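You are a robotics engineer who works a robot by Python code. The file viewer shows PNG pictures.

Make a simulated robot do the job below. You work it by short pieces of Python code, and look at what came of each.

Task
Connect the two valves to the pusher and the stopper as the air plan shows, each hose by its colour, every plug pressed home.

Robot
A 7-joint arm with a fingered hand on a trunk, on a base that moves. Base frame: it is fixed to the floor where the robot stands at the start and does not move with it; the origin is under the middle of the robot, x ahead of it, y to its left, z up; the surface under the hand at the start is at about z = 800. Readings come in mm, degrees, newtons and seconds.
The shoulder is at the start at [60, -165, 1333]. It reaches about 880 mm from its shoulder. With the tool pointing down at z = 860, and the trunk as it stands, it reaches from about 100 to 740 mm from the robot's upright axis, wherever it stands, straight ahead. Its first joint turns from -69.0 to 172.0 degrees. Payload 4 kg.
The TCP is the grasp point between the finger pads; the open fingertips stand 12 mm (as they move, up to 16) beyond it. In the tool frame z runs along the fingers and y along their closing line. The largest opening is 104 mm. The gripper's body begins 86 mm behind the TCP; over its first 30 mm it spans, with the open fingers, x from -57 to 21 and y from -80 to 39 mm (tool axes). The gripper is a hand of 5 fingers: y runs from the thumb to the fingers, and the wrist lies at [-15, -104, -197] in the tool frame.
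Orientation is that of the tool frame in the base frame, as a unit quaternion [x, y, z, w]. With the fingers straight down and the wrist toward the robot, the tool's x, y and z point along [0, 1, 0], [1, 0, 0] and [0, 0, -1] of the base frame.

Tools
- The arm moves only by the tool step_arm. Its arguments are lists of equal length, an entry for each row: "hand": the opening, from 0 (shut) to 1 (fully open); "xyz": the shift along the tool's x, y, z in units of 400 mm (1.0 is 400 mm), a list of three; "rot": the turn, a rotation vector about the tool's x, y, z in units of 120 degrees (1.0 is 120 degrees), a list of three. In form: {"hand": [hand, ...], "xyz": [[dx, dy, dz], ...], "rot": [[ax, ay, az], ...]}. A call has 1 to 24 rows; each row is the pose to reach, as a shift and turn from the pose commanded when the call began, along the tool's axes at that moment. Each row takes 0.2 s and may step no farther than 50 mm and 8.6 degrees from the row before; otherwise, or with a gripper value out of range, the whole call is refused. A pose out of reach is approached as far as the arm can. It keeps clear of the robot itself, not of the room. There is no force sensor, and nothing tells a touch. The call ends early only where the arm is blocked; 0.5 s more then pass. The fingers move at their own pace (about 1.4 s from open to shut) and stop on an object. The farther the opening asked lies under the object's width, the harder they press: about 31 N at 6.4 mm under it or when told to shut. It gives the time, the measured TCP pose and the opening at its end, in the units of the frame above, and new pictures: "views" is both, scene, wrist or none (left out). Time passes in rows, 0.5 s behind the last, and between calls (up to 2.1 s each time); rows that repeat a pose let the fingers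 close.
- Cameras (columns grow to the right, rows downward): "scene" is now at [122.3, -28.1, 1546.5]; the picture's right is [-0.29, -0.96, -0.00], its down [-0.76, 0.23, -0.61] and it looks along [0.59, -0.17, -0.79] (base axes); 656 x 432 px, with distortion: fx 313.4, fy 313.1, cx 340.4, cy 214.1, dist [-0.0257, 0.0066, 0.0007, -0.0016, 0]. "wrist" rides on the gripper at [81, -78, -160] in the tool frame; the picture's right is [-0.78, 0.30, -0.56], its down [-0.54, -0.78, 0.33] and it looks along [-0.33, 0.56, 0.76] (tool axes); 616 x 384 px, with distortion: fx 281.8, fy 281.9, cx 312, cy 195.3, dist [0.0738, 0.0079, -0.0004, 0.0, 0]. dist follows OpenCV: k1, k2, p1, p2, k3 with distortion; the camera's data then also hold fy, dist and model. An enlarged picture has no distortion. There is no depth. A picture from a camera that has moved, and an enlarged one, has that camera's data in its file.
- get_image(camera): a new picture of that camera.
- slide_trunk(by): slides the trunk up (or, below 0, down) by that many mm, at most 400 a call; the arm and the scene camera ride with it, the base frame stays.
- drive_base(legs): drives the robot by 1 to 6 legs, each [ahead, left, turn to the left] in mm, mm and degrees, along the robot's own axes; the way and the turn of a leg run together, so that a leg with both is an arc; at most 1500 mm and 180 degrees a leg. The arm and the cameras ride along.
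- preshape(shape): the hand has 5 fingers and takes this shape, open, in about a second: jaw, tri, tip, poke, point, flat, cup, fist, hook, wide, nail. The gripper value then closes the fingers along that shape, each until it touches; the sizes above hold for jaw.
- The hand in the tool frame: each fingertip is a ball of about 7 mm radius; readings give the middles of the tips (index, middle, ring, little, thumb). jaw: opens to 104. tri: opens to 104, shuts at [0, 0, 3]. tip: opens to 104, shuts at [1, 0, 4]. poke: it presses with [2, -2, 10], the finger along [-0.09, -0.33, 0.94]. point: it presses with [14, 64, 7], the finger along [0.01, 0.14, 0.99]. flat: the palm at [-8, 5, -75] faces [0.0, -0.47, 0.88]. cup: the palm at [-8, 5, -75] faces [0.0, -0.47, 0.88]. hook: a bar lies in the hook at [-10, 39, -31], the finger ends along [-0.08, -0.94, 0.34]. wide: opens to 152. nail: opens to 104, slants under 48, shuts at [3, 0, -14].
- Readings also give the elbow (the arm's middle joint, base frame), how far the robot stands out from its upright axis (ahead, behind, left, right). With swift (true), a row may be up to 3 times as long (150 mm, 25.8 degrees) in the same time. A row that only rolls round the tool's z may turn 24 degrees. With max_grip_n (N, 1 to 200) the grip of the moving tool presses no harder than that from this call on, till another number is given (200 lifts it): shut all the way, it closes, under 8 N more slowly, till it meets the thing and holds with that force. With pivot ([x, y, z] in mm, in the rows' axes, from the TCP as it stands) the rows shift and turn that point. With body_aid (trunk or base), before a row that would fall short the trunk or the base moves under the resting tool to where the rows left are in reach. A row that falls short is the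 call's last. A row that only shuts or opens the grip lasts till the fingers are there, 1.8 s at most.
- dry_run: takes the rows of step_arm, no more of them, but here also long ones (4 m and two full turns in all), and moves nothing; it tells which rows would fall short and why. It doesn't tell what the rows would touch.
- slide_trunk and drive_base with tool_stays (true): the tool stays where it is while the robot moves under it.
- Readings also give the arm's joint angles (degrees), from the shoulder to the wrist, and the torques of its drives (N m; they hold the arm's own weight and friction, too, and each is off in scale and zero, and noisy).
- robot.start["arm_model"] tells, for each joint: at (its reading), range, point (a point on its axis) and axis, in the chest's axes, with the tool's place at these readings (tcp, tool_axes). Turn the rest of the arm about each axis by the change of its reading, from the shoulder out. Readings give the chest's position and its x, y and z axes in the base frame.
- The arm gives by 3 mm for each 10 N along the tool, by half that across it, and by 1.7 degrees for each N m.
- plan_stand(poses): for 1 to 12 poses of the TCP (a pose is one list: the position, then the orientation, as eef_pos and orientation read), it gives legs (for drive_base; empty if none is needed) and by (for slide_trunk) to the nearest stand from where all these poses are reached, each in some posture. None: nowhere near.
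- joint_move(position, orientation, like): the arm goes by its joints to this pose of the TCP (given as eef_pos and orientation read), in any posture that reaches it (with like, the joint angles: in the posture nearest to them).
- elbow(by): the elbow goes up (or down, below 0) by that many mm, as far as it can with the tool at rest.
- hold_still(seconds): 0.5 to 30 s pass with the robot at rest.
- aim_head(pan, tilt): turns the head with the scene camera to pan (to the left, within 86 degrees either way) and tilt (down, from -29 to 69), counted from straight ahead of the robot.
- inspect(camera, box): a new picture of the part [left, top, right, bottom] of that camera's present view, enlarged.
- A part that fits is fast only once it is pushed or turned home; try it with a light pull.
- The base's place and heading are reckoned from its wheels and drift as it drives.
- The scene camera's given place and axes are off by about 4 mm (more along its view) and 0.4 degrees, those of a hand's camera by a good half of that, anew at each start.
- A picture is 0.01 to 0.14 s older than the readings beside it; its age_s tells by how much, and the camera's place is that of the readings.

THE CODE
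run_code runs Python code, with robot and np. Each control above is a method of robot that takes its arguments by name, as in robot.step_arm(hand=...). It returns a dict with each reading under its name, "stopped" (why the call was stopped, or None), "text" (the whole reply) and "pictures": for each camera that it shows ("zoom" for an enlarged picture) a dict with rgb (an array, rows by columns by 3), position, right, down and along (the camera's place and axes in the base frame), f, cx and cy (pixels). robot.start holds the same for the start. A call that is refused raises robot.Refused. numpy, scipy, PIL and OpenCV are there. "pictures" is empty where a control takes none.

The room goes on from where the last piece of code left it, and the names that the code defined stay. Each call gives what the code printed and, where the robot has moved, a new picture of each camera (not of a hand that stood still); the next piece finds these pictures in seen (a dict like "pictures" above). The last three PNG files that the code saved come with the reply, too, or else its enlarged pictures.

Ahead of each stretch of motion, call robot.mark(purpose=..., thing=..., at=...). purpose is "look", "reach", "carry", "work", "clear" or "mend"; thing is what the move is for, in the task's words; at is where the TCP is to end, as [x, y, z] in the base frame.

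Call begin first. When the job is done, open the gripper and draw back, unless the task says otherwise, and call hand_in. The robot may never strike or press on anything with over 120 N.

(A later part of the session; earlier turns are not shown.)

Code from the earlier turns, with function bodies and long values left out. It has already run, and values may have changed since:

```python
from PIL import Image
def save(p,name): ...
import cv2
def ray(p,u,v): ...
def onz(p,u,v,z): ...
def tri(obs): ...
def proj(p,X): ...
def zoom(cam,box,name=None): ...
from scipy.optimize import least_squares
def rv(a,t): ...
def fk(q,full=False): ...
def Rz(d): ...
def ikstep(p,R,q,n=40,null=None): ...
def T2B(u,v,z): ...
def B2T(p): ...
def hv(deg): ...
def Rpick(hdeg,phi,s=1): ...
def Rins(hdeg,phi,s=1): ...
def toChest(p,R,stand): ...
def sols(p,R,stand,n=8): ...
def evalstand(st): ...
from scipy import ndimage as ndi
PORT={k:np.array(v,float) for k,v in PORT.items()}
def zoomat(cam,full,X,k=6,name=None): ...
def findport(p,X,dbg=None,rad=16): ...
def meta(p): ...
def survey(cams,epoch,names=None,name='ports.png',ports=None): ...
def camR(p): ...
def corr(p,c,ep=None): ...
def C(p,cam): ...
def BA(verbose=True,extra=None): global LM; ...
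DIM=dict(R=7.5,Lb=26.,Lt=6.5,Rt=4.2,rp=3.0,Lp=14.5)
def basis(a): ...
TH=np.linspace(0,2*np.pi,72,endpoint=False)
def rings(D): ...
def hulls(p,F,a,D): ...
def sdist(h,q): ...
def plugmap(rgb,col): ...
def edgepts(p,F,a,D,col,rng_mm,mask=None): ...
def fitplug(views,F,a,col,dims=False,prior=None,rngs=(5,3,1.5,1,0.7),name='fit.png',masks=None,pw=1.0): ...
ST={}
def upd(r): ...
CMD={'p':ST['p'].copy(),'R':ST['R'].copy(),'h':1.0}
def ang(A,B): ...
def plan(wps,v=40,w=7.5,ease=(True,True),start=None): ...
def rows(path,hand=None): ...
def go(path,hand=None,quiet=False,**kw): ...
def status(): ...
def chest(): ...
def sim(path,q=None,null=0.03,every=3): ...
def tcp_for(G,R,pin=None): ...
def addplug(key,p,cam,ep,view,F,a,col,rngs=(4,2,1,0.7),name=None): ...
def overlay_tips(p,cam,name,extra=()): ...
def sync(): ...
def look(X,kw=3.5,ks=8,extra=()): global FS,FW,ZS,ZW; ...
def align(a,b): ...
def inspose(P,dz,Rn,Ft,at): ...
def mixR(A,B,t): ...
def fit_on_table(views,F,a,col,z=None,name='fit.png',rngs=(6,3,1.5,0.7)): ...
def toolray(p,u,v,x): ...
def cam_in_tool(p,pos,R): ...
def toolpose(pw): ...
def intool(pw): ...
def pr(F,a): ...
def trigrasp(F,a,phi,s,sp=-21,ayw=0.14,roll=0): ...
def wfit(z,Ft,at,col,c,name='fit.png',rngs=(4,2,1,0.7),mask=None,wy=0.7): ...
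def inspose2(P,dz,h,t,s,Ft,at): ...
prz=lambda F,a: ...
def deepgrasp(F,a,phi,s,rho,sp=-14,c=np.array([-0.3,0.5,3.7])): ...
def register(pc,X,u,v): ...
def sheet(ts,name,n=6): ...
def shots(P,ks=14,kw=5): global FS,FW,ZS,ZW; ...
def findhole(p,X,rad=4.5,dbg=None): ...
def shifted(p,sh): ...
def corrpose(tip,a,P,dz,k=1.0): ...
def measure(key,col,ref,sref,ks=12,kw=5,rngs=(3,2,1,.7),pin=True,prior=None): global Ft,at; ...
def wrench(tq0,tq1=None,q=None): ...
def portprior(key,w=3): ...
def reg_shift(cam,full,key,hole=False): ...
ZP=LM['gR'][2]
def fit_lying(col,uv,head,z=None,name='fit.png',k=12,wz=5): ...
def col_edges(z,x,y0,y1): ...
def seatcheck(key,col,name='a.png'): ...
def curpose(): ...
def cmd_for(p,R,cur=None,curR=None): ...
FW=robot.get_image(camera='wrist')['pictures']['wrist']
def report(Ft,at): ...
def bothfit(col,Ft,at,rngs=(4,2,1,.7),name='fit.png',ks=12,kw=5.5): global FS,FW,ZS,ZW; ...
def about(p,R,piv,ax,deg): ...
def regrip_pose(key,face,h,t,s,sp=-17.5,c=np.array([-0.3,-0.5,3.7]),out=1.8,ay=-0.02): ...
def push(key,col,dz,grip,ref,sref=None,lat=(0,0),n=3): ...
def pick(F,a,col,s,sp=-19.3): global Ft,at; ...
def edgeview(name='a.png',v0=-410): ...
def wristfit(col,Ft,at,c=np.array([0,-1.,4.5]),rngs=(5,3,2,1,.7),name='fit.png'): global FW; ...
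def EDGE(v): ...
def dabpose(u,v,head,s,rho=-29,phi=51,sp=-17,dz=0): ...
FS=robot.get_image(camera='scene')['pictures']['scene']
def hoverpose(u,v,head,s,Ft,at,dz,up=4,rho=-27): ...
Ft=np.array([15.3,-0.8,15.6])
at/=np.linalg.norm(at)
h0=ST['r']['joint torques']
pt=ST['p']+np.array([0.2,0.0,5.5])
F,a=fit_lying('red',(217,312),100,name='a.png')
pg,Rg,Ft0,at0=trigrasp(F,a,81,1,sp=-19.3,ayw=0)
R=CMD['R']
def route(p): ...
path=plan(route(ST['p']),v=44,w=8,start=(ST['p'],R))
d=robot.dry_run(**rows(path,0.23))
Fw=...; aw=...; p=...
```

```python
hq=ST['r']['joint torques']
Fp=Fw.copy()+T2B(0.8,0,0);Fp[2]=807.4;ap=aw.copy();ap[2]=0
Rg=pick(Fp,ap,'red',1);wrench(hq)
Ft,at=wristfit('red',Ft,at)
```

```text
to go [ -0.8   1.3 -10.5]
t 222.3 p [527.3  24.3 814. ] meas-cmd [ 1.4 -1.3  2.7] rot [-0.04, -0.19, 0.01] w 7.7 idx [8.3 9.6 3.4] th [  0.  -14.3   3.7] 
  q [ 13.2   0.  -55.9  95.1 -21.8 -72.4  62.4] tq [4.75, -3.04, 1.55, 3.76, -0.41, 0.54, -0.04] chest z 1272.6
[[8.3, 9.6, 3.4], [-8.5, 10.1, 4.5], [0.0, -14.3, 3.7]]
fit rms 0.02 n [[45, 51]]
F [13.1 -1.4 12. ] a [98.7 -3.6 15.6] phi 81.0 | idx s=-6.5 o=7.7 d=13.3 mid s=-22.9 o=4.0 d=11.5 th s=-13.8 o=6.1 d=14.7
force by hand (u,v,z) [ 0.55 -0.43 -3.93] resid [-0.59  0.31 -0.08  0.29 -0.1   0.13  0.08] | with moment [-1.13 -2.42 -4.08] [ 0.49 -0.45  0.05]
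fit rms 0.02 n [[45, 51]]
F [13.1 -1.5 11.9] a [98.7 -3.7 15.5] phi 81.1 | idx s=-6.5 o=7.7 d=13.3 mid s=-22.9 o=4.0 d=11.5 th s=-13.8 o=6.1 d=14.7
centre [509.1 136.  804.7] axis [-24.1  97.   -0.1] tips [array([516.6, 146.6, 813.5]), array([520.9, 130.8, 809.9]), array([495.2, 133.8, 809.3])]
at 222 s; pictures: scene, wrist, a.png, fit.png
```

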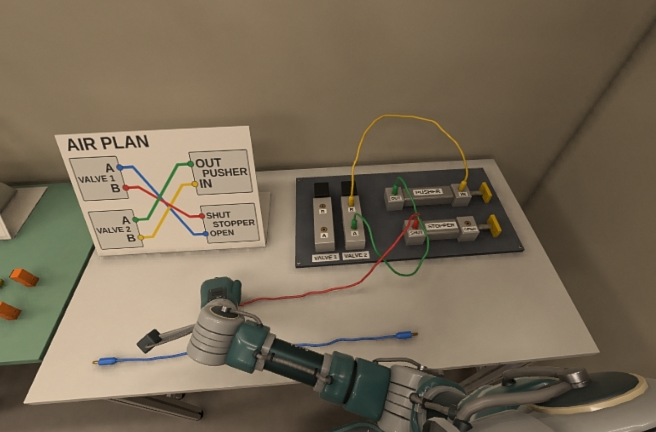

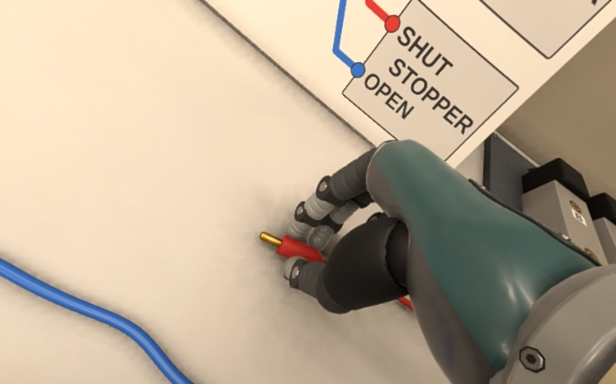

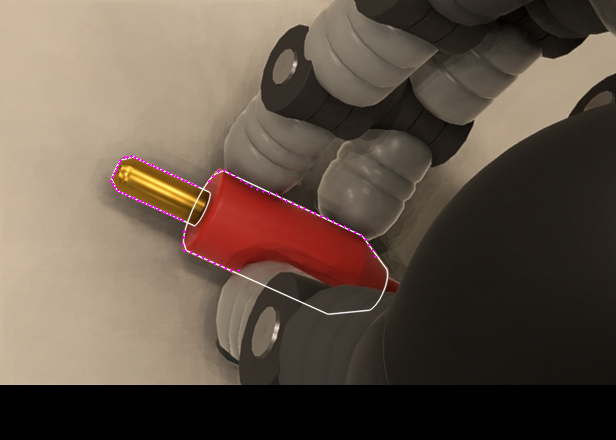

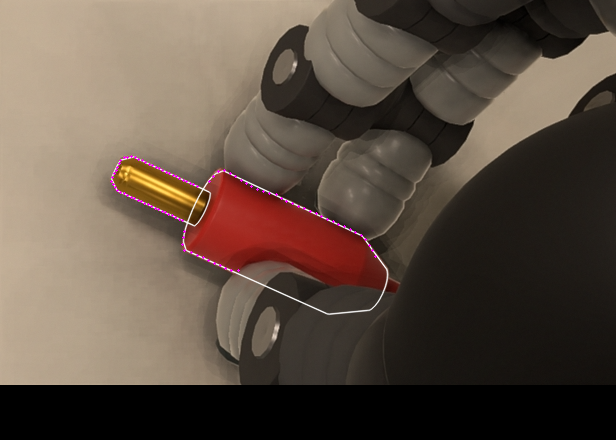

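```python
Fs=np.array([13.6,-1.6,9.6]);as_=at.copy()
VD=-68;HD=66
ph,Rh=hoverpose(EDGE(VD)+3.3,VD,HD,1,Fs,as_,6)
print(B2T(ph),ang(Rh,CMD['R']),B2T(Rh@at)*100)
p=CMD['p'].copy();R=CMD['R']
wps=[(p+[0,0,20],R),(T2B(575,35,850),mixR(R,Rh,.55)),(ph+T2B(2,22,12),Rh),(ph,Rh)]
path=plan(wps,v=38,w=7);print(len(path))
d=robot.dry_run(**rows(path,0.0));print(d['text'][:200])
print(np.array([np.r_[B2T(pp),B2T(pp+RR@np.array([81,-78,-160.])),B2T(pp+RR@np.array([10,74,-60.]))] for pp,RR in path]))
if 'every row is in reach' in d['text']:
    robot.mark(purpose='carry',thing='red hose, left plug (to the board edge for a firm grip)',at=ph.tolist())
    r=go(path,0.0,max_grip_n=5)
    Ft,at=wristfit('red',Fs,at);edgeview('a.png',VD-55)
```

```text
[606.8 -67.5 833.3] 42.14705403494932 [37.7 92.4  6.2]
9
every row is in reach
fingertips at the last pose, as now bent (base frame): [[591.0, -193.0, 836.0], [583.0, -209.0, 833.0], [532.0, -207.0, 875.0], [523.0, -215.0, 877.0], [569.0, -187.0, 824.0]]
[[509.2 135.8 824.7 403.6 170.4 985.6 574.5 149.6 893.4]
 [522.7 115.2 835.3 413.1 156.7 991.9 585.9 124.3 906.7]
 [542.8  84.4 840.9 428.7 136.7 990.9 602.   86.5 916.2]
 [562.9  53.6 846.6 445.8 117.1 989.8 617.2  49.2 925.3]
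 [579.9  23.2 849.3 461.5  98.2 985.6 628.5  12.9 931.2]
 [592.4  -6.5 847.6 474.3  80.2 977.1 634.5 -22.1 932.2]
 [604.9 -36.5 845.7 488.6  61.7 968.5 639.7 -56.7 932.6]
 [607.5 -59.4 837.7 492.1  42.3 958.5 640.  -80.8 925.2]
 [606.8 -67.5 833.3 491.5  34.3 954.1 639.3 -88.9 920.9]]
t 224.9 p [ 577.5 -196.7  833.2] meas-cmd [-1.  -1.5 -0.1] rot [0.01, -0.04, 0.2] w 6.8 idx [8.3 9.6 3.4] th [  0.4 -13.6   3. ] 
  q [  4.3  13.4 -45.8 102.5 -50.7 -77.7  91.4] tq [5.62, -1.0, 1.83, 4.76, -0.88, 0.36, -0.06] chest z 1273.0
fit rms 0.03 n [[46, 51]]
F [13.5 -1.8 11.8] a [98.7 -5.1 15.5] phi 81.1 | idx s=-7.0 o=7.5 d=13.4 mid s=-23.4 o=3.8 d=11.4 th s=-13.7 o=6.6 d=14.1
centre [610.  -70.8 823.5] axis [36.1 93.1  5.6] tips [array([618.7, -66.3, 835.6]), array([614.1, -81.9, 831.3]), array([597.3, -64.5, 823.8])]
at 225 s; pictures: scene, wrist, fit.png, a.png
```

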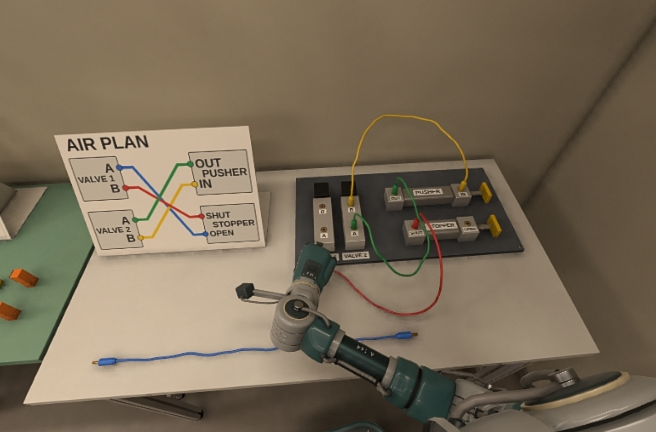

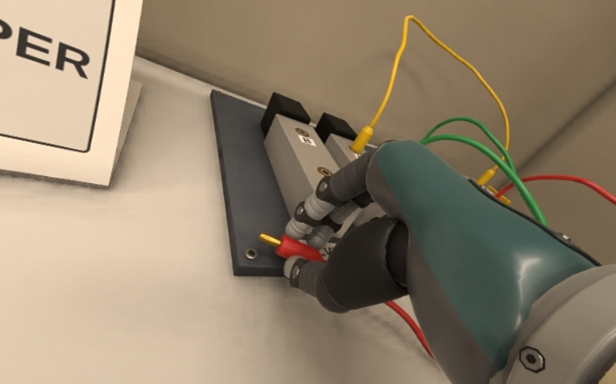

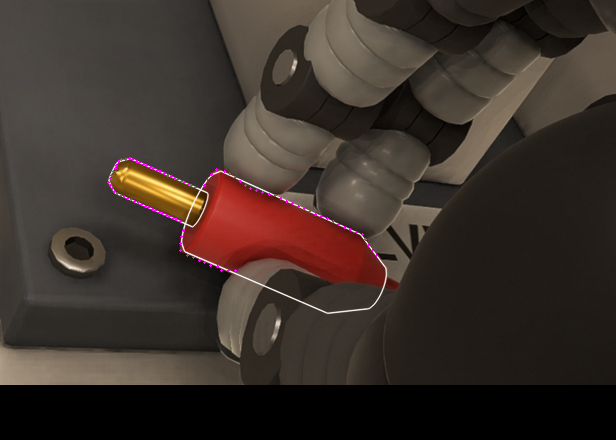

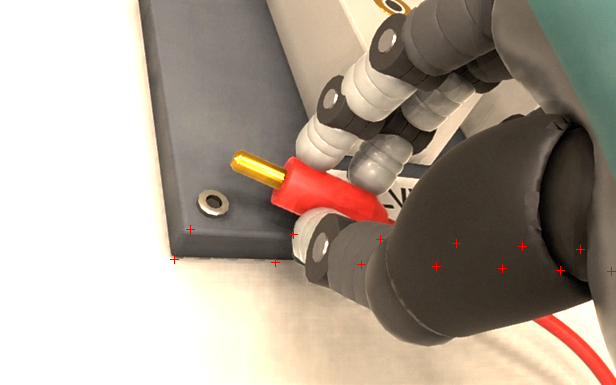

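```python
p=CMD['p'].copy();R=CMD['R'];off=curpose()-CMD['p'];print('off',B2T(off))
p1=p+T2B(0.4,0,-4);p2=p+T2B(0.5,0,-6.4)
r=go([(p1,R),(p2,R),(p2,R)],[0,0,0.17],quiet=True,max_grip_n=5)
off=off*0.5+np.array([0,0,0.4])
pd,Rd,Ft,at=dabpose(609.2,-69.3,63,1,dz=0.2)
path=plan([(pd-off,Rd)],v=20,w=8.0,ease=(False,True));print(len(path),ang(R,Rd),B2T(pd-off-p2))
r=go(path,0.17)
Ft,at=bothfit('red',Ft,at,rngs=(6,4,2,1,.7))
```

```text
off [-0.5 -2.3 -0.5]
5 24.827593751654423 [-1.4 -3.5 -4.1]
t 228.0 p [ 576.2 -198.4  822.8] meas-cmd [-0.6 -0.   0. ] rot [0.14, -0.03, 0.02] w 15.7 idx [ 9.1 18.2  5. ] th [ -0.2 -17.8   4.1] 
  q [ -1.7  23.9 -45.4 101.5 -61.8 -53.9 122.8] tq [3.8, 1.51, 2.48, 4.8, -0.74, 0.04, -0.12] chest z 1272.9
fit rms 0.09 n [[68, 48], [56, 43]]
in hand F [13.6  2.3 11.4] a [74.7 30.5 59.1] phi 51.6 | idx s=-2.3 o=2.3 d=17.6 mid s=-17.1 o=-8.2 d=21.3 th s=-20.7 o=-2.8 d=14.7
centre [606.4 -68.8 823.3] axis [66.3 73.2 15.8]
at 228 s; pictures: scene, wrist, fit.png
```

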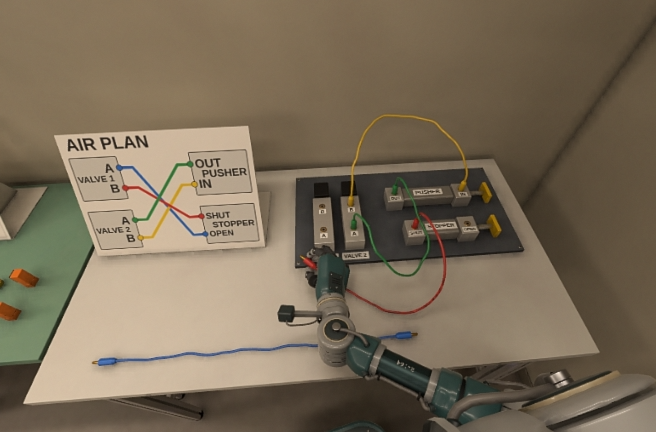

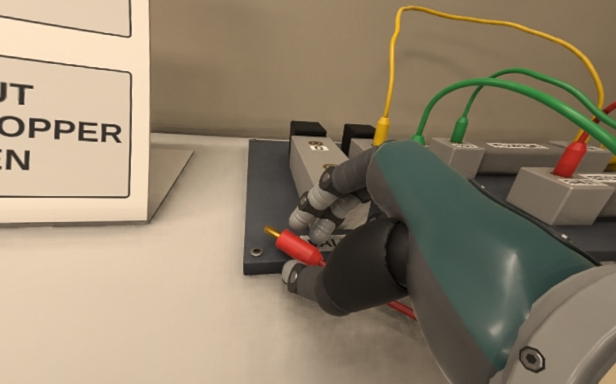

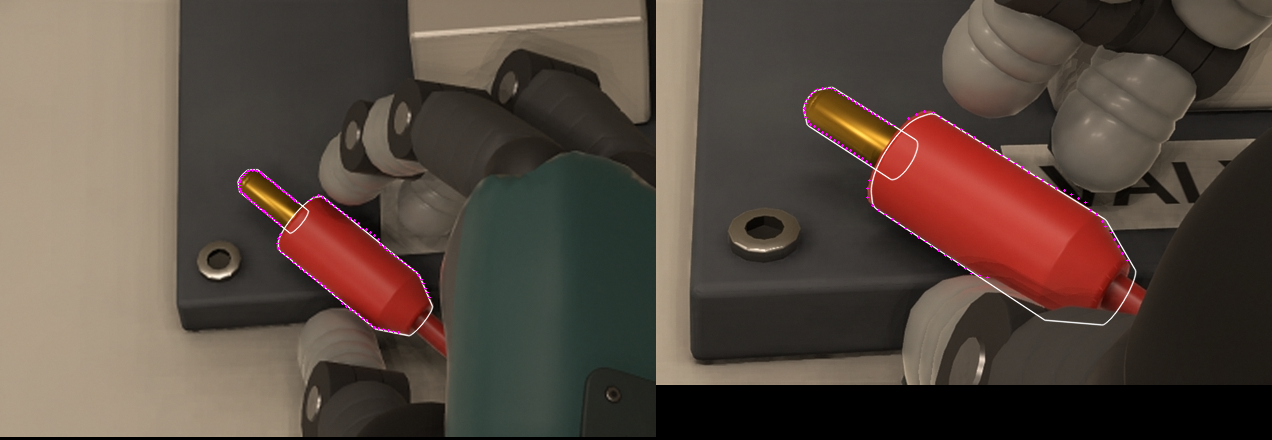

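```python
p=CMD['p'].copy();R=CMD['R']
robot.mark(purpose='reach',thing='red hose, left plug (cradle grip)',at=p.tolist())
r=go([(p+T2B(-0.6,-0.8,0),R)],[0.0],max_grip_n=6);print(ST['tips'][[0,1,4]].tolist())
Ft,at=bothfit('red',np.array([14.5,0,15]),np.array([.77,.02,.63]),rngs=(5,3,2,1,.7))
```

```text
t 229.1 p [ 576.  -198.9  822.8] meas-cmd [-0.1  0.1  0. ] rot [0.05, -0.09, -0.02] w 8.0 idx [ 8.9 10.6  4.4] th [  0.5 -11.9   3.5] 
  q [ -1.8  23.9 -45.4 101.6 -61.8 -54.  122.8] tq [3.79, 1.66, 2.86, 4.92, -0.8, 0.12, 0.03] chest z 1272.9
[[8.9, 10.6, 4.4], [-8.1, 10.6, 3.8], [0.5, -11.9, 3.5]]
fit rms 0.11 n [[49, 44], [41, 42]]
in hand F [12.1  1.4 13.9] a [70.9 13.  69.3] phi 45.7 | idx s=-7.7 o=4.6 d=11.2 mid s=-20.1 o=-6.9 d=13.7 th s=-17.2 o=-0.7 d=11.2
centre [608.2 -70.3 823.1] axis [58.7 81.  -1.7]
at 229 s; pictures: scene, wrist, fit.png
```

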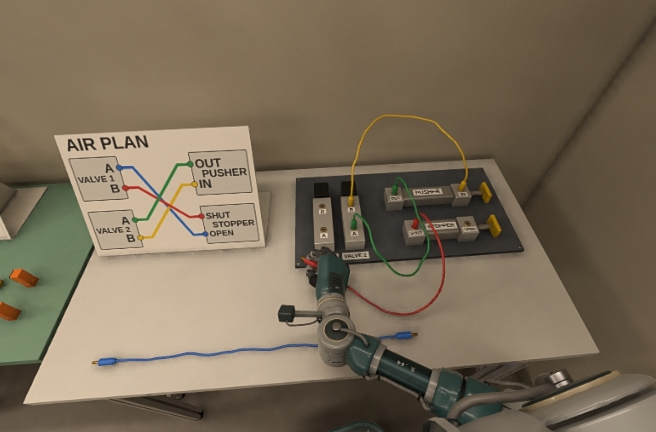

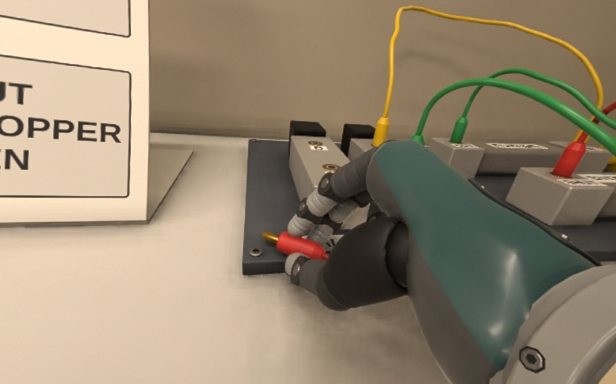

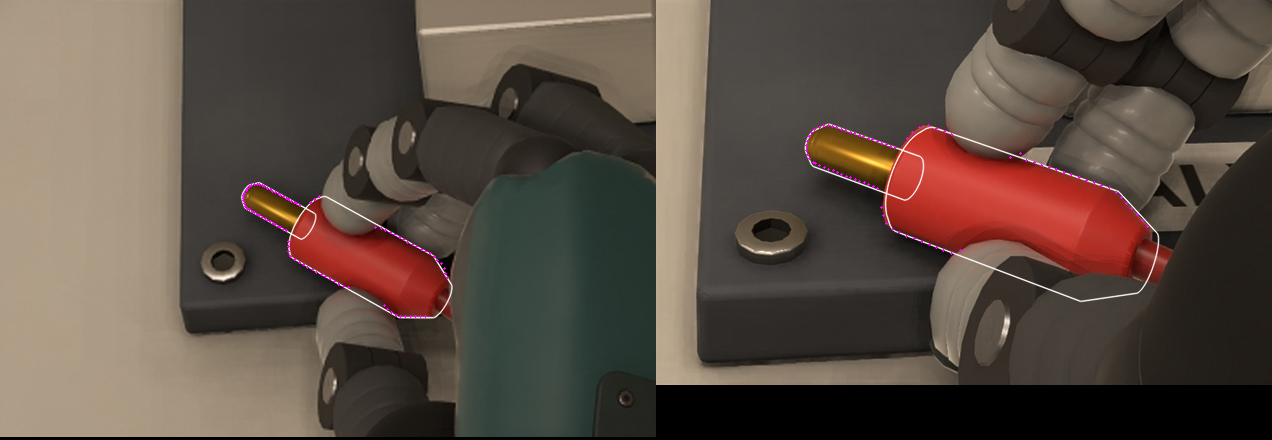

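```python
Ft=np.array([11.3,0.8,16.0]);at=np.array([.71,.06,.70]);at/=np.linalg.norm(at)
pi_,Ri=inspose2(PORT['V1B'],10,-80,45.5,1,Ft,at)
p=CMD['p'].copy();R=CMD['R'];print(B2T(pi_),ang(R,Ri))
wps=[(p+T2B(-2,0,25),R),(T2B(630,-75,910),mixR(R,Ri,.35)),(T2B(725,-98,972),mixR(R,Ri,.82)),(T2B(760,-104,945),Ri),(pi_,Ri)]
path=plan(wps,v=34,w=7.8);print(len(path))
d=robot.dry_run(**rows(path,0.0));print(d['text'][:100])
print(np.array([np.r_[B2T(pp+RR@(Ft+15*at)),B2T(pp+RR@np.array([81,-78,-160.])),B2T(pp+RR@np.array([10,70,-60.]))] for pp,RR in path]))
if 'every row is in reach' in d['text']:
    robot.mark(purpose='carry',thing='red plug to valve 1 port B',at=pi_.tolist())
    r=go(path,0.0,max_grip_n=7);print(ST['tips'][[0,1,4]].tolist())
    tip,a=measure('V1B','red','V1B','OPEN',rngs=(6,4,2,1,.7));report(Ft,at)
```

```text
[ 756.6 -102.3  896.4] 87.69120093698592
16
every row is in reach
fingertips at the last pose, as now bent (base frame): [[728.0, -259.0, 887.0]
[[ 624.1  -43.9  829.2  451.   -35.6  950.   622.7 -114.4  914.7]
 [ 625.7  -44.4  847.7  455.9  -30.6  972.6  627.3 -110.1  937. ]
 [ 631.1  -46.   858.7  468.   -20.2  990.5  638.6 -101.1  954.6]
 [ 636.3  -48.   869.5  480.2   -9.4 1006.6  650.1  -91.8  970.5]
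 [ 641.3  -50.5  880.4  492.1    1.3 1020.7  661.3  -82.4  984.7]
 [ 649.6  -54.5  890.5  507.4   11.2 1032.3  675.9  -74.1  996.5]
 [ 664.1  -60.8  898.5  528.5   18.5 1039.7  696.4  -68.1 1004.3]
 [ 679.2  -67.8  906.8  550.1   25.5 1045.5  717.4  -62.6 1010.8]
 [ 694.   -75.   915.4  570.8   31.7 1049.8  737.5  -57.7 1015.9]
 [ 708.9  -82.5  924.6  591.3   37.3 1052.8  757.6  -53.3 1019.9]
 [ 723.6  -90.1  933.6  610.8   41.9 1054.   776.7  -49.8 1022.2]
 [ 738.1  -97.2  930.   629.6   46.2 1040.8  795.2  -46.4 1010.3]
 [ 752.3 -103.8  917.2  647.3   49.9 1017.1  812.7  -43.6  988. ]
 [ 758.7 -106.8  890.4  655.4   52.1  983.7  820.7  -41.7  955.4]
 [ 757.3 -106.   869.5  654.    52.8  962.7  819.3  -41.   934.4]
 [ 756.8 -105.8  862.1  653.4   53.1  955.3  818.8  -40.7  927. ]]
t 232.8 p [ 717.1 -261.2  896.1] meas-cmd [-0.3 -0.1 -0.3] rot [0.14, -0.02, -0.01] w 7.2 idx [8.9 9.9 3.6] th [  0.5 -11.9   3.5] 
  q [ 45.5  10.  -54.7  71.1 -12.8 -94.3  26. ] tq [12.23, -0.23, 4.43, 3.6, -0.77, 0.25, 0.04] chest z 1273.1
[[8.9, 9.9, 3.6], [-8.6, 11.6, 4.3], [0.5, -11.9, 3.5]]
fit rms 0.13 n [[26, 12], [39, 39]]
shifts [ 0.  -0.1  0. ] [ 0.   0.2 -0.3] tip-port [ 4.2 -4.3  9.9] face-port [ 3.  -3.4 24.8] axis [  8.   -6.  -99.5] in hand [ 9.8  3.2 18.2] [65.  12.8 74.9]
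in hand F [ 9.8  3.2 18.2] a [65.  12.8 74.9] phi 41.0 | idx s=-10.7 o=8.9 d=12.1 mid s=-21.3 o=-4.8 d=12.2 th s=-19.0 o=2.6 d=13.0
at 233 s; pictures: scene, wrist, fit.png
```

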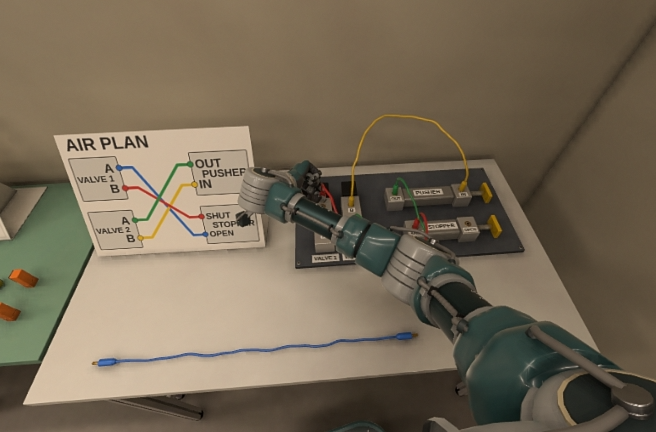

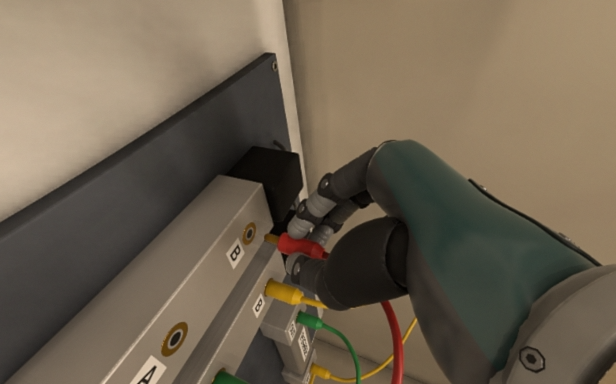

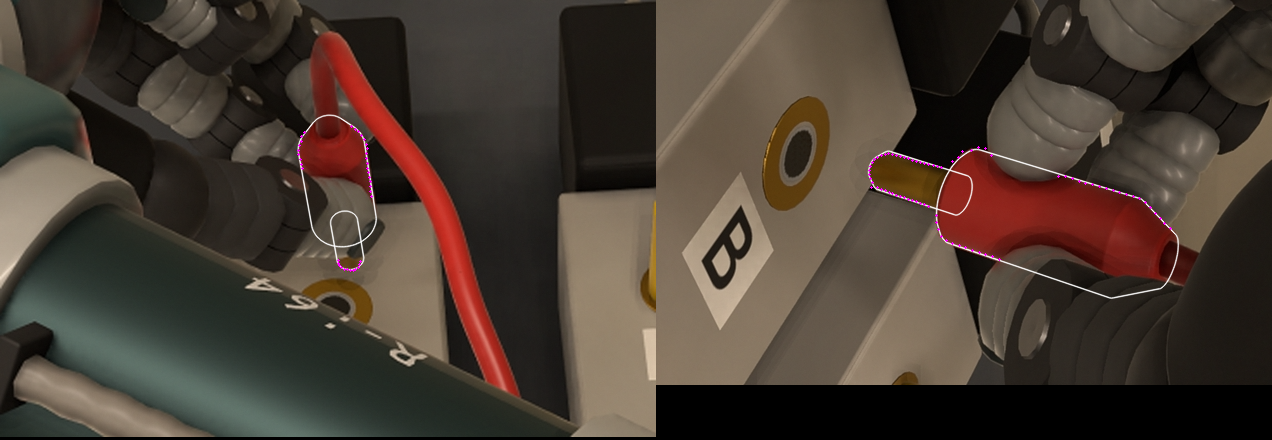

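```python
robot.mark(purpose='work',thing='red plug into valve 1 port B',at=(CMD['p']+[0,2,-25]).tolist())
pz,Rz_=corrpose(tip,a,PORT['V1B'],1.8)
print(B2T(pz-CMD['p']),ang(Rz_,CMD['R']))
r=go([((CMD['p']*.3+pz*.7)+[0,0,1],mixR(CMD['R'],Rz_,.75)),(pz,Rz_)],max_grip_n=7)
tip,a=measure('V1B','red','V1A','OPEN');report(Ft,at)
def portzoom(key,ref,name='a.png'):
    shw=reg_shift('wrist',FW,ref)
    z=zoomat('wrist',FW,PORT[key]+[0,0,3],12);vv=shifted(C(z,'wrist'),shw);im=np.clip(z['rgb']*1.8,0,255).astype(np.uint8)
    c=np.stack([np.cos(TH),np.sin(TH),0*TH],1)
    for rr in (3.2,8): cv2.polylines(im,[np.round(proj(vv,PORT[key]+c*rr)*8).astype(np.int32)],True,(0,255,255),1,cv2.LINE_AA,3)
    z=zoomat('scene',FS,PORT[key]+[0,0,3],24);i2=np.clip(z['rgb']*2.0,0,255).astype(np.uint8)
    Image.fromarray(np.hstack([cv2.copyMakeBorder(x,0,440-x.shape[0],0,0,cv2.BORDER_CONSTANT) for x in (i2,im)])).save(name)
portzoom('V1B','V1A')
```

```text
[-1.4  2.3 -7.5] 5.721125360338985
t 233.8 p [ 715.7 -258.5  889.8] meas-cmd [-0.8  0.1  0.9] rot [0.27, -0.08, -0.16] w 7.2 idx [8.9 9.9 3.6] th [  0.5 -11.9   3.5] 
  q [ 45.7   9.7 -51.8  70.2  -8.3 -93.5  24. ] tq [12.14, -0.61, 4.15, 3.96, -0.78, 0.15, 0.02] chest z 1273.1
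fit rms 0.06 n [[23, 0], [39, 21]]
shifts [ 0. -0.  0.] [-0.1 -0.4  0.6] tip-port [0.1 1.4 2.1] face-port [ 0.3  1.2 17. ] axis [  -1.5    1.4 -100. ] in hand [ 9.5  3.6 19.4] [66.3 11.7 73.9]
in hand F [ 9.5  3.6 19.4] a [66.3 11.7 73.9] phi 41.9 | idx s=-11.4 o=10.1 d=12.7 mid s=-22.3 o=-3.4 d=11.2 th s=-19.6 o=3.9 d=13.9
at 234 s; pictures: scene, wrist, fit.png, a.png
```

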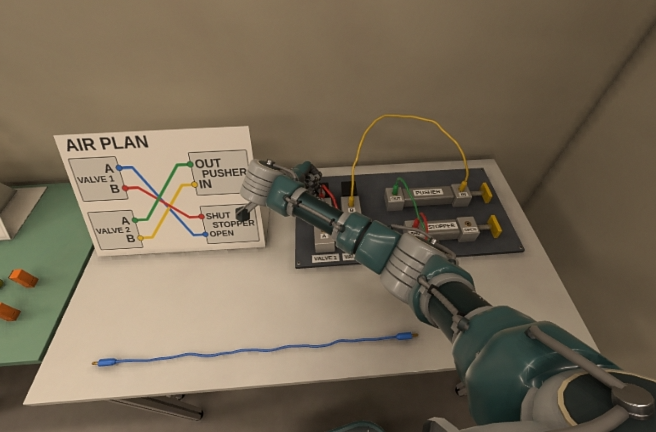

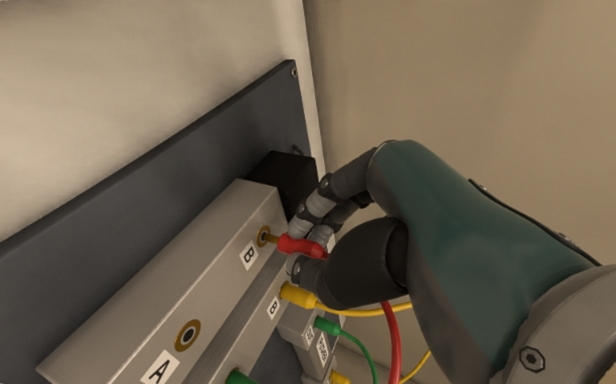

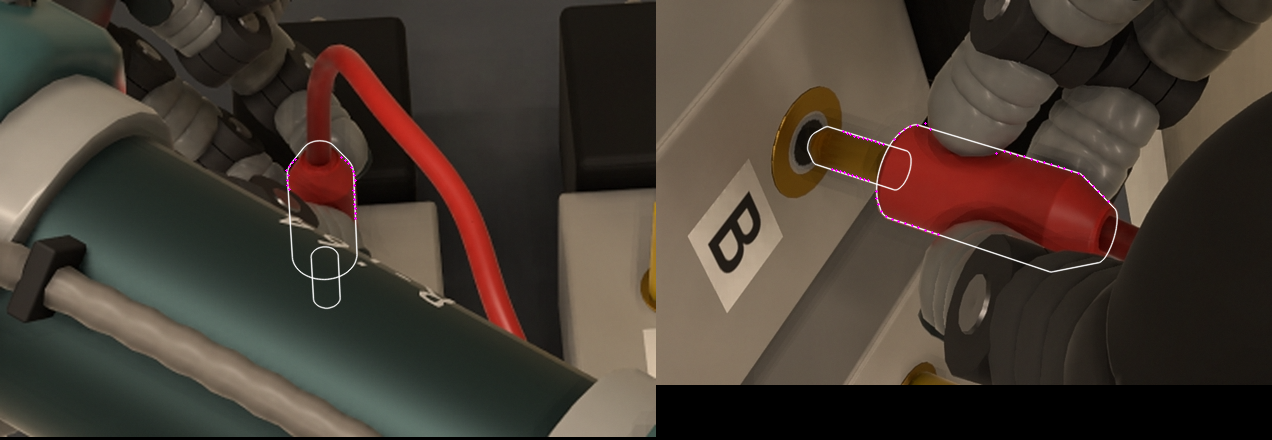

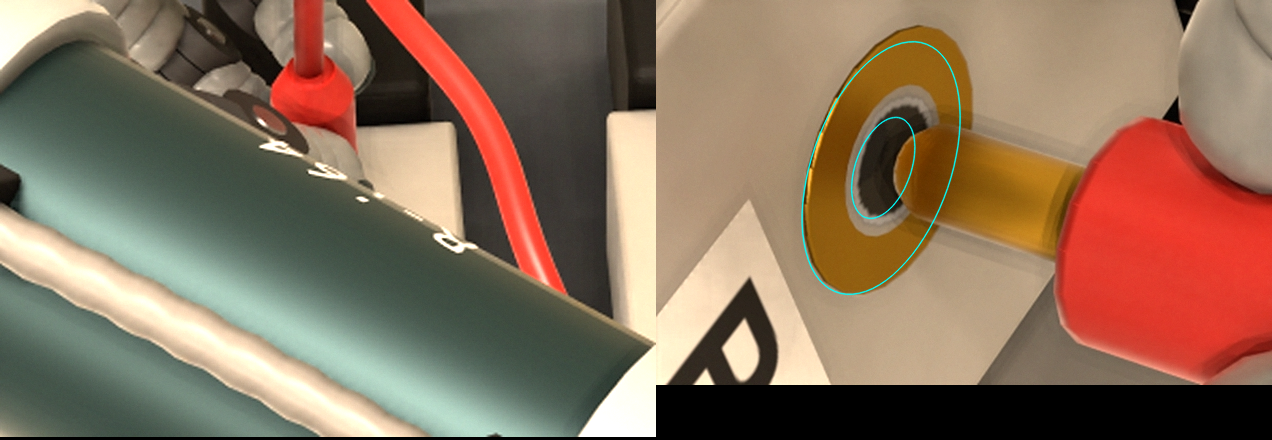

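```python
def ringshift(cam,full,key,sh0=np.zeros(3),k=10,dbg=None):
    z=C(zoomat(cam,full,PORT[key],k),cam);im=z['rgb'].astype(float)
    br=(im[...,0]-im[...,2])/(im.sum(2)+20)   # brass against grey
    br=ndi.gaussian_filter(br,1.0)
    th=np.linspace(0,2*np.pi,72,endpoint=False);c=np.stack([np.cos(th),np.sin(th),0*th],1)
    los=PORT[key]-np.array(z['position']);los/=np.linalg.norm(los);_,e1,e2=basis(los)
    sh=sh0.copy();rad=8.3
    for rg in (2.0,1.2,0.8):
        v=shifted(z,sh);pts=[];ii=[]
        rr=np.linspace(rad-rg,rad+rg,41)
        for i in range(len(th)):
            uv=proj(v,PORT[key]+rr[:,None]*c[i]);g=ndi.map_coordinates(br,[uv[:,1],uv[:,0]],order=1,mode='nearest')
            if g[:4].mean()>0.25 and g[-4:].mean()<0.19:
                m=(g[:4].mean()+g[-4:].mean())/2;j=np.argmax(g<m);pts.append(uv[j]*0.5+uv[max(j-1,0)]*0.5);ii.append(i)
        pts=np.array(pts)
        if len(pts)<12: print('few ring points',len(pts));return sh0
        def res(x):
            v=shifted(z,x[0]*e1+x[1]*e2);X=np.array([onz(v,u,w,PORT[key][2]) for u,w in pts])
            return np.r_[np.linalg.norm(X-PORT[key],axis=1)-x[2],(x[2]-8.3)*1.0]
        s=least_squares(res,[sh@e1,sh@e2,rad],loss='cauchy',f_scale=0.25);sh=s.x[0]*e1+s.x[1]*e2;rad=s.x[2]
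    print('ring',cam,key,'n',len(pts),'rad %.2f'%rad,'shift',np.round(B2T(sh),2).tolist(),'rms %.2f'%np.sqrt(np.median(s.fun**2)))
    return sh
def measure2(key,col,sref='OPEN',ks=12,kw=5,rngs=(3,2,1,.7),pin=True,prior=None):
    global Ft,at
    shots(PORT[key],ks,kw)
    shs=reg_shift('scene',FS,sref) if sref else np.zeros(3);shw=ringshift('wrist',FW,key)
    tp,tR=toolpose(FW);vs=[shifted(C(ZS,'scene'),shs),shifted(C(ZW,'wrist'),shw)];ms=[]
    for v in vs:
        m=np.zeros(v['rgb'].shape[:2],np.uint8);c=np.stack([np.cos(TH),np.sin(TH),0*TH],1)*9.3
        cv2.fillPoly(m,[np.round(proj(v,PORT[key]+c)).astype(np.int32)],1);ms.append(m>0)
    F,a=fitplug(vs,tp+tR@Ft,tR@at,col,rngs=rngs,masks=ms,pw=1.0 if pin else 0.0,prior=prior)
    tip=F+DIM['Lp']*a;Ft=tR.T@(F-tp-shw);at=tR.T@a
    print('shifts',B2T(shs),B2T(shw),'tip-port',B2T(tip-PORT[key]),'face-port',B2T(F-PORT[key]),'axis',B2T(a)*100);report(Ft,at)
    return tip,a
tip,a=measure2('V1B','red')
```

```text
ring wrist V1B n 64 rad 8.51 shift [-0.68, -0.67, 0.33] rms 0.03
fit rms 0.07 n [[24, 0], [39, 20]]
shifts [0. 0. 0.] [-0.7 -0.7  0.3] tip-port [-0.7  1.6  2.1] face-port [-0.5  1.3 17. ] axis [  -1.5    1.8 -100. ]
in hand F [ 9.7  3.5 19. ] a [66.6 11.6 73.7] phi 42.1 | idx s=-11.1 o=9.8 d=12.5 mid s=-22.1 o=-3.7 d=11.4 th s=-19.3 o=3.6 d=13.7
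at 234 s; pictures: fit.png
```

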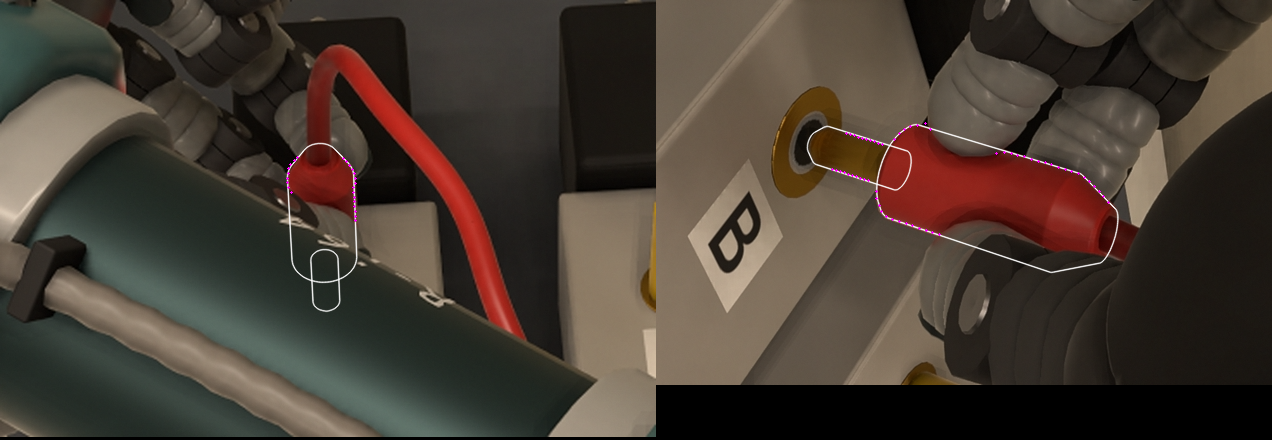

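```python
h0=ST['r']['joint torques']
p=CMD['p'].copy();R=CMD['R']
r=go([(p+T2B(0.6,-1.1,-0.5),R),(p+T2B(0.6,-1.1,-2.6),R),(p+T2B(0.5,-1.0,-5.4),R)],max_grip_n=7);wrench(h0)
tip,a=measure2('V1B','red')
```

```text
t 234.8 p [ 718.  -259.8  883.6] meas-cmd [ 1.2 -0.2  0.1] rot [0.2, -0.15, -0.13] w 7.2 idx [8.9 9.9 3.6] th [  0.5 -11.9   3.5] 
  q [ 45.9  10.2 -53.1  69.7  -7.5 -92.7  25.1] tq [11.95, -0.18, 4.29, 3.49, -0.63, 0.08, 0.01] chest z 1273.6
force by hand (u,v,z) [ 0.06 -0.47 -0.78] resid [ 0.28  0.09  0.19 -0.15  0.09 -0.01 -0.01] | with moment [ 1.15 -0.25 -0.65] [ 0.02  0.28 -0.13]
ring wrist V1B n 65 rad 8.44 shift [-0.78, -0.54, 0.06] rms 0.03
fit rms 0.04 n [[23, 0], [37, 8]]
shifts [-0. -0.  0.] [-0.8 -0.5  0.1] tip-port [-0.2  0.6 -3. ] face-port [-0.1 -0.1 11.9] axis [ -1.1   4.6 -99.9]
in hand F [10.5  2.9 17.3] a [68.6 12.3 71.7] phi 43.7 | idx s=-10.1 o=8.3 d=11.8 mid s=-21.4 o=-4.8 d=12.4 th s=-18.6 o=2.3 d=12.8
at 235 s; pictures: scene, wrist, fit.png
```

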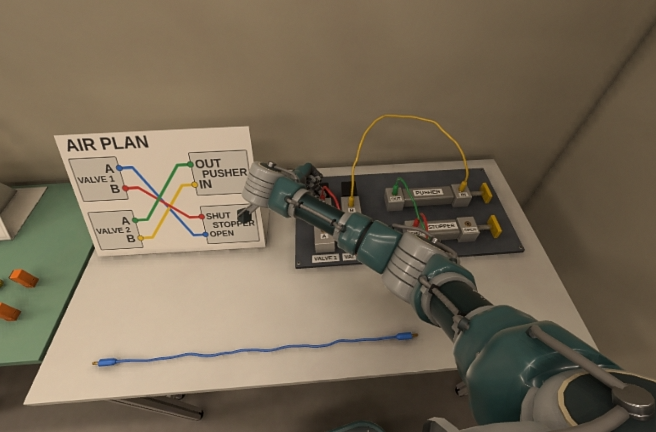

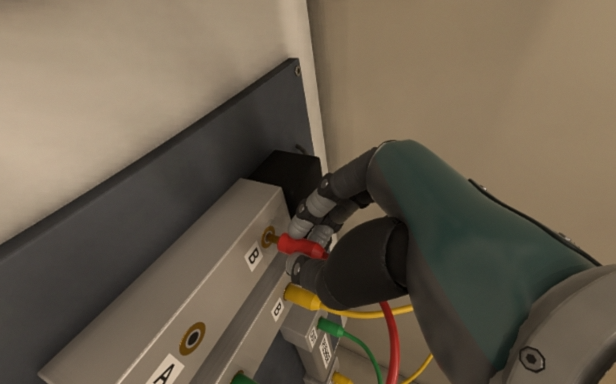

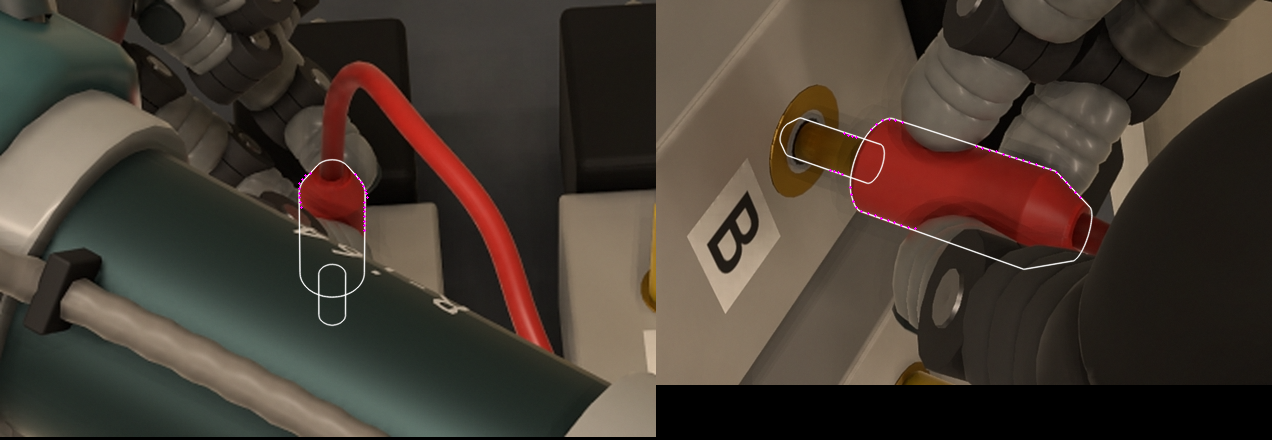

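```python
def push2(key,col,dz,grip,sref='OPEN',lat=(0,0),n=3):
    p=CMD['p'].copy();R=CMD['R'];d=T2B(lat[0],lat[1],dz)
    r=go([(p+d*k,R) for k in np.linspace(0,1,n+1)[1:]],max_grip_n=grip);wrench(h0);print(ST['tips'][[0,1,4]].tolist())
    return measure2(key,col,sref,pin=False,prior=portprior(key),rngs=(5,3,2,1,.7))
tip,a=push2('V1B','red',-9.5,11,lat=(-0.6,0.1),n=4)
```

```text
t 236.0 p [ 717.  -259.5  877. ] meas-cmd [ 0.8 -0.1  3. ] rot [0.27, -0.23, -0.11] w 7.5 idx [8.9 8.8 4.9] th [ -1.4 -11.7   2.7] 
  q [ 45.5   9.8 -53.2  68.6  -7.9 -91.8  25.7] tq [9.56, -0.44, 2.99, 2.64, -0.15, 0.0, 0.15] chest z 1274.1
force by hand (u,v,z) [-0.62 -0.33 -4.31] resid [ 0.16 -0.06 -0.57 -0.23 -0.04 -0.05  0.07] | with moment [ 0.2   0.81 -5.02] [-0.29  0.   -0.27]
[[8.9, 8.8, 4.9], [-8.0, 11.4, 3.9], [-1.4, -11.7, 2.7]]
ring wrist V1B n 57 rad 8.46 shift [-0.41, -0.05, -0.32] rms 0.03
fit rms 0.05 n [[20, 0], [34, 0]]
shifts [ 0.1 -0.   0.1] [-0.4 -0.  -0.3] tip-port [-0.   0.1 -9. ] face-port [ 0.1 -0.   5.9] axis [  -1.2    0.6 -100. ]
in hand F [ 9.3  3.  17.8] a [65.8 11.4 74.4] phi 41.5 | idx s=-9.2 o=8.3 d=10.7 mid s=-20.8 o=-3.7 d=11.4 th s=-19.9 o=2.0 d=12.7
at 236 s; pictures: scene, wrist, fit.png
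```

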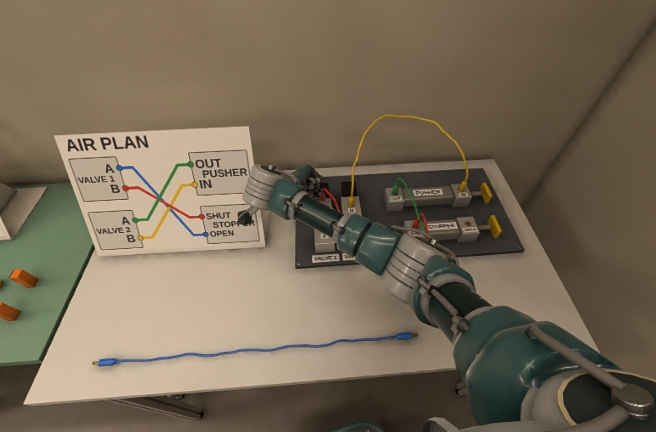

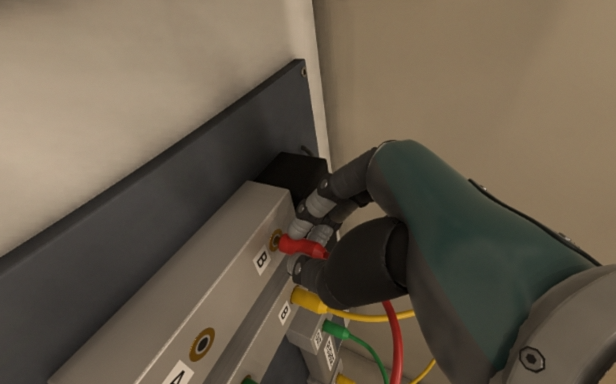

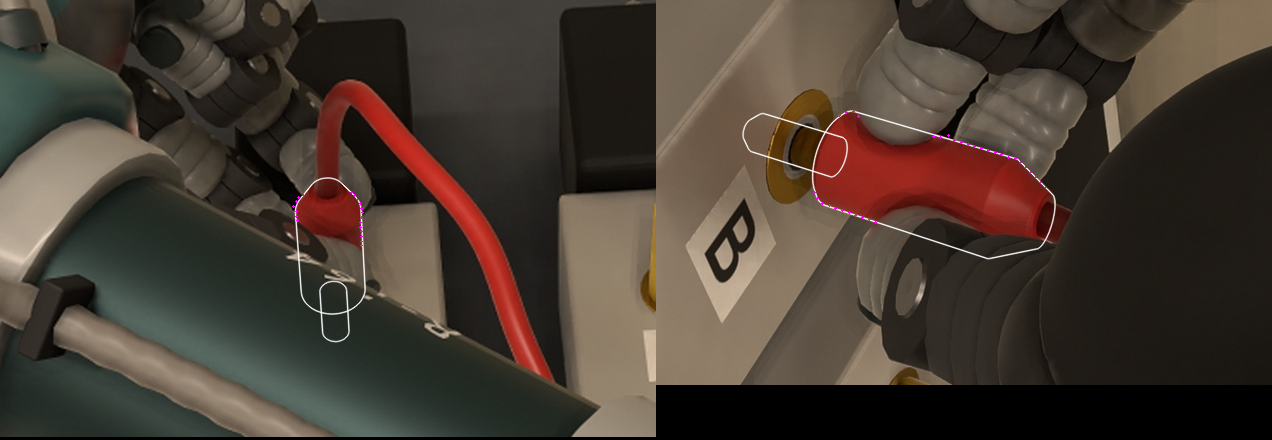

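```python
tip,a=push2('V1B','red',-13.5,21,lat=(-1.6,-0.6),n=4)
```

```text
t 237.1 p [ 716.7 -257.8  869.6] meas-cmd [2.2 1.9 9.1] rot [0.12, -0.68, 0.08] w 6.8 idx [8.4 7.9 2.7] th [ -2.8 -11.2   3.2] 
  q [ 45.    9.5 -53.4  67.3  -8.7 -90.3  26.5] tq [5.42, 0.98, 1.84, 0.59, 0.99, -0.47, 0.25] chest z 1273.9
force by hand (u,v,z) [ -2.2   -2.08 -10.95] resid [ 0.64  0.29 -0.88 -0.22  0.09 -0.07  0.11] | with moment [ -1.1   -1.29 -11.27] [-0.13  0.15 -0.29]
[[8.4, 7.9, 2.7], [-9.8, 9.8, 2.5], [-2.8, -11.2, 3.2]]
ring wrist V1B n 25 rad 8.38 shift [-0.28, -0.41, 0.4] rms 0.03
fit rms 0.08 n [[22, 0], [24, 0]]
shifts [ 0.  -0.   0.1] [-0.3 -0.4  0.4] tip-port [ -0.   -0.1 -15.5] face-port [ 0.   0.1 -0.6] axis [  -0.4   -1.4 -100. ]
in hand F [ 6.9  2.9 17.5] a [64.4 11.1 75.7] phi 40.4 | idx s=-9.6 o=10.7 d=12.4 mid s=-21.3 o=-3.0 d=9.8 th s=-18.6 o=1.9 d=12.2
at 237 s; pictures: scene, wrist, fit.png
```

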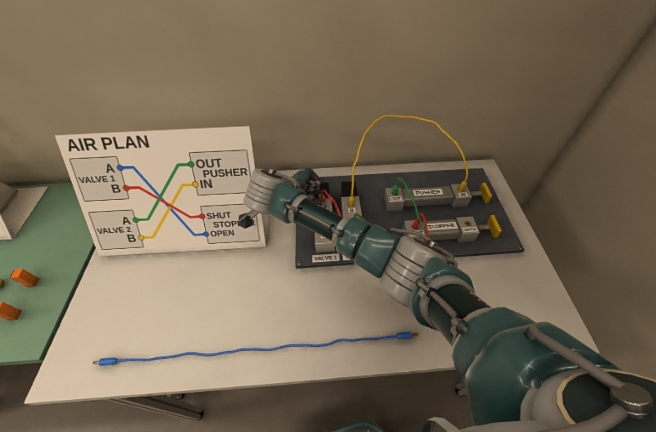

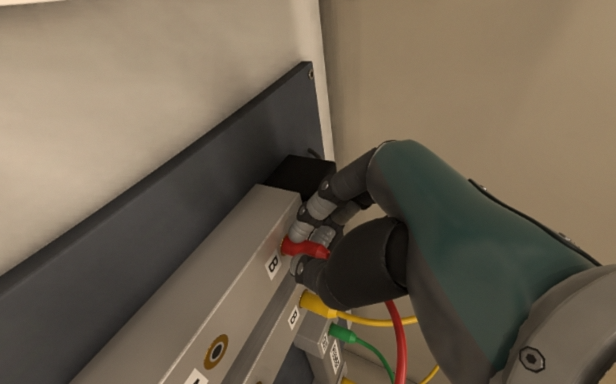

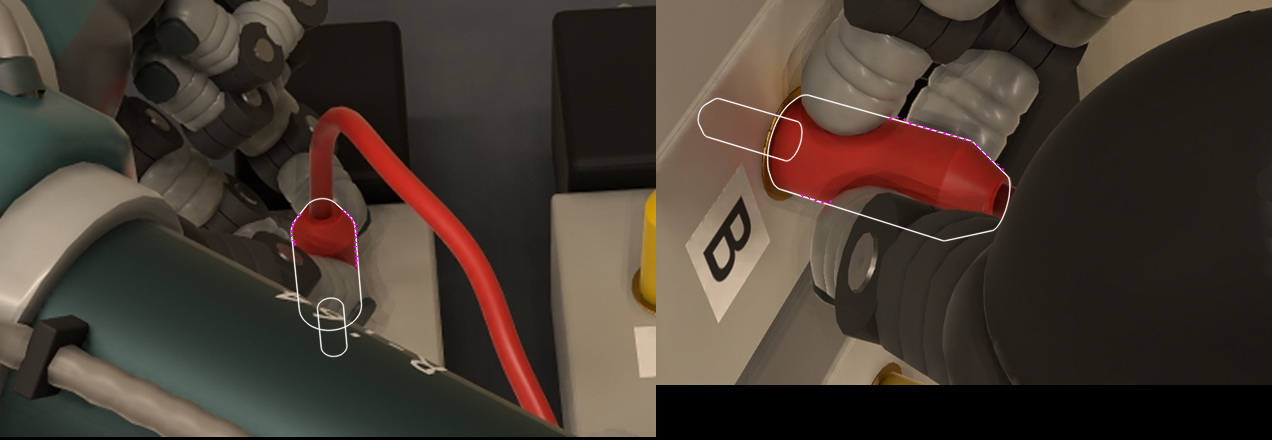

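```python
p=CMD['p'].copy();R=CMD['R'];pt=ST['p']+np.array([-0.2,-0.3,5.8])
r=go([(p+(pt-p)*k,R) for k in (.35,.7,.9,1)],max_grip_n=11);wrench(h0)
tip,a=measure2('V1B','red',pin=False,prior=portprior('V1B'))
F,a=fit_lying('blue',(404,335),-90,name='a.png')
```

```text
t 238.5 p [ 715.8 -258.6  872.6] meas-cmd [-0.7 -0.5 -2.8] rot [0.37, -0.03, -0.27] w 6.7 idx [ 8.9 10.1  3.6] th [  0.9 -10.7   2.7] 
  q [ 45.1   9.7 -53.   68.5  -8.1 -91.7  25.6] tq [15.43, -0.64, 4.82, 5.16, -1.67, 0.02, -0.12] chest z 1273.1
force by hand (u,v,z) [-0.09 -0.35  5.91] resid [-0.02 -0.08 -0.1  -0.08 -0.02  0.   -0.02] | with moment [0.24 0.05 5.64] [-0.12  0.02 -0.06]
ring wrist V1B n 46 rad 8.45 shift [-1.1, -0.11, -0.91] rms 0.04
fit rms 0.06 n [[25, 0], [22, 0]]
shifts [ 0.  -0.1  0. ] [-1.1 -0.1 -0.9] tip-port [ -0.1   0.8 -15. ] face-port [-0.2  0.6 -0.1] axis [   0.3    1.2 -100. ]
in hand F [10.4  4.5 19.3] a [65.8 13.4 74.1] phi 41.6 | idx s=-11.9 o=9.2 d=11.8 mid s=-23.2 o=-4.2 d=9.7 th s=-20.6 o=3.8 d=13.1
fit rms 0.04 n [[70, 50]]
blue F [ 426.8 -278.9  806.8] heading -89.1 az -0.00
at 239 s; pictures: scene, wrist, fit.png, a.png
```

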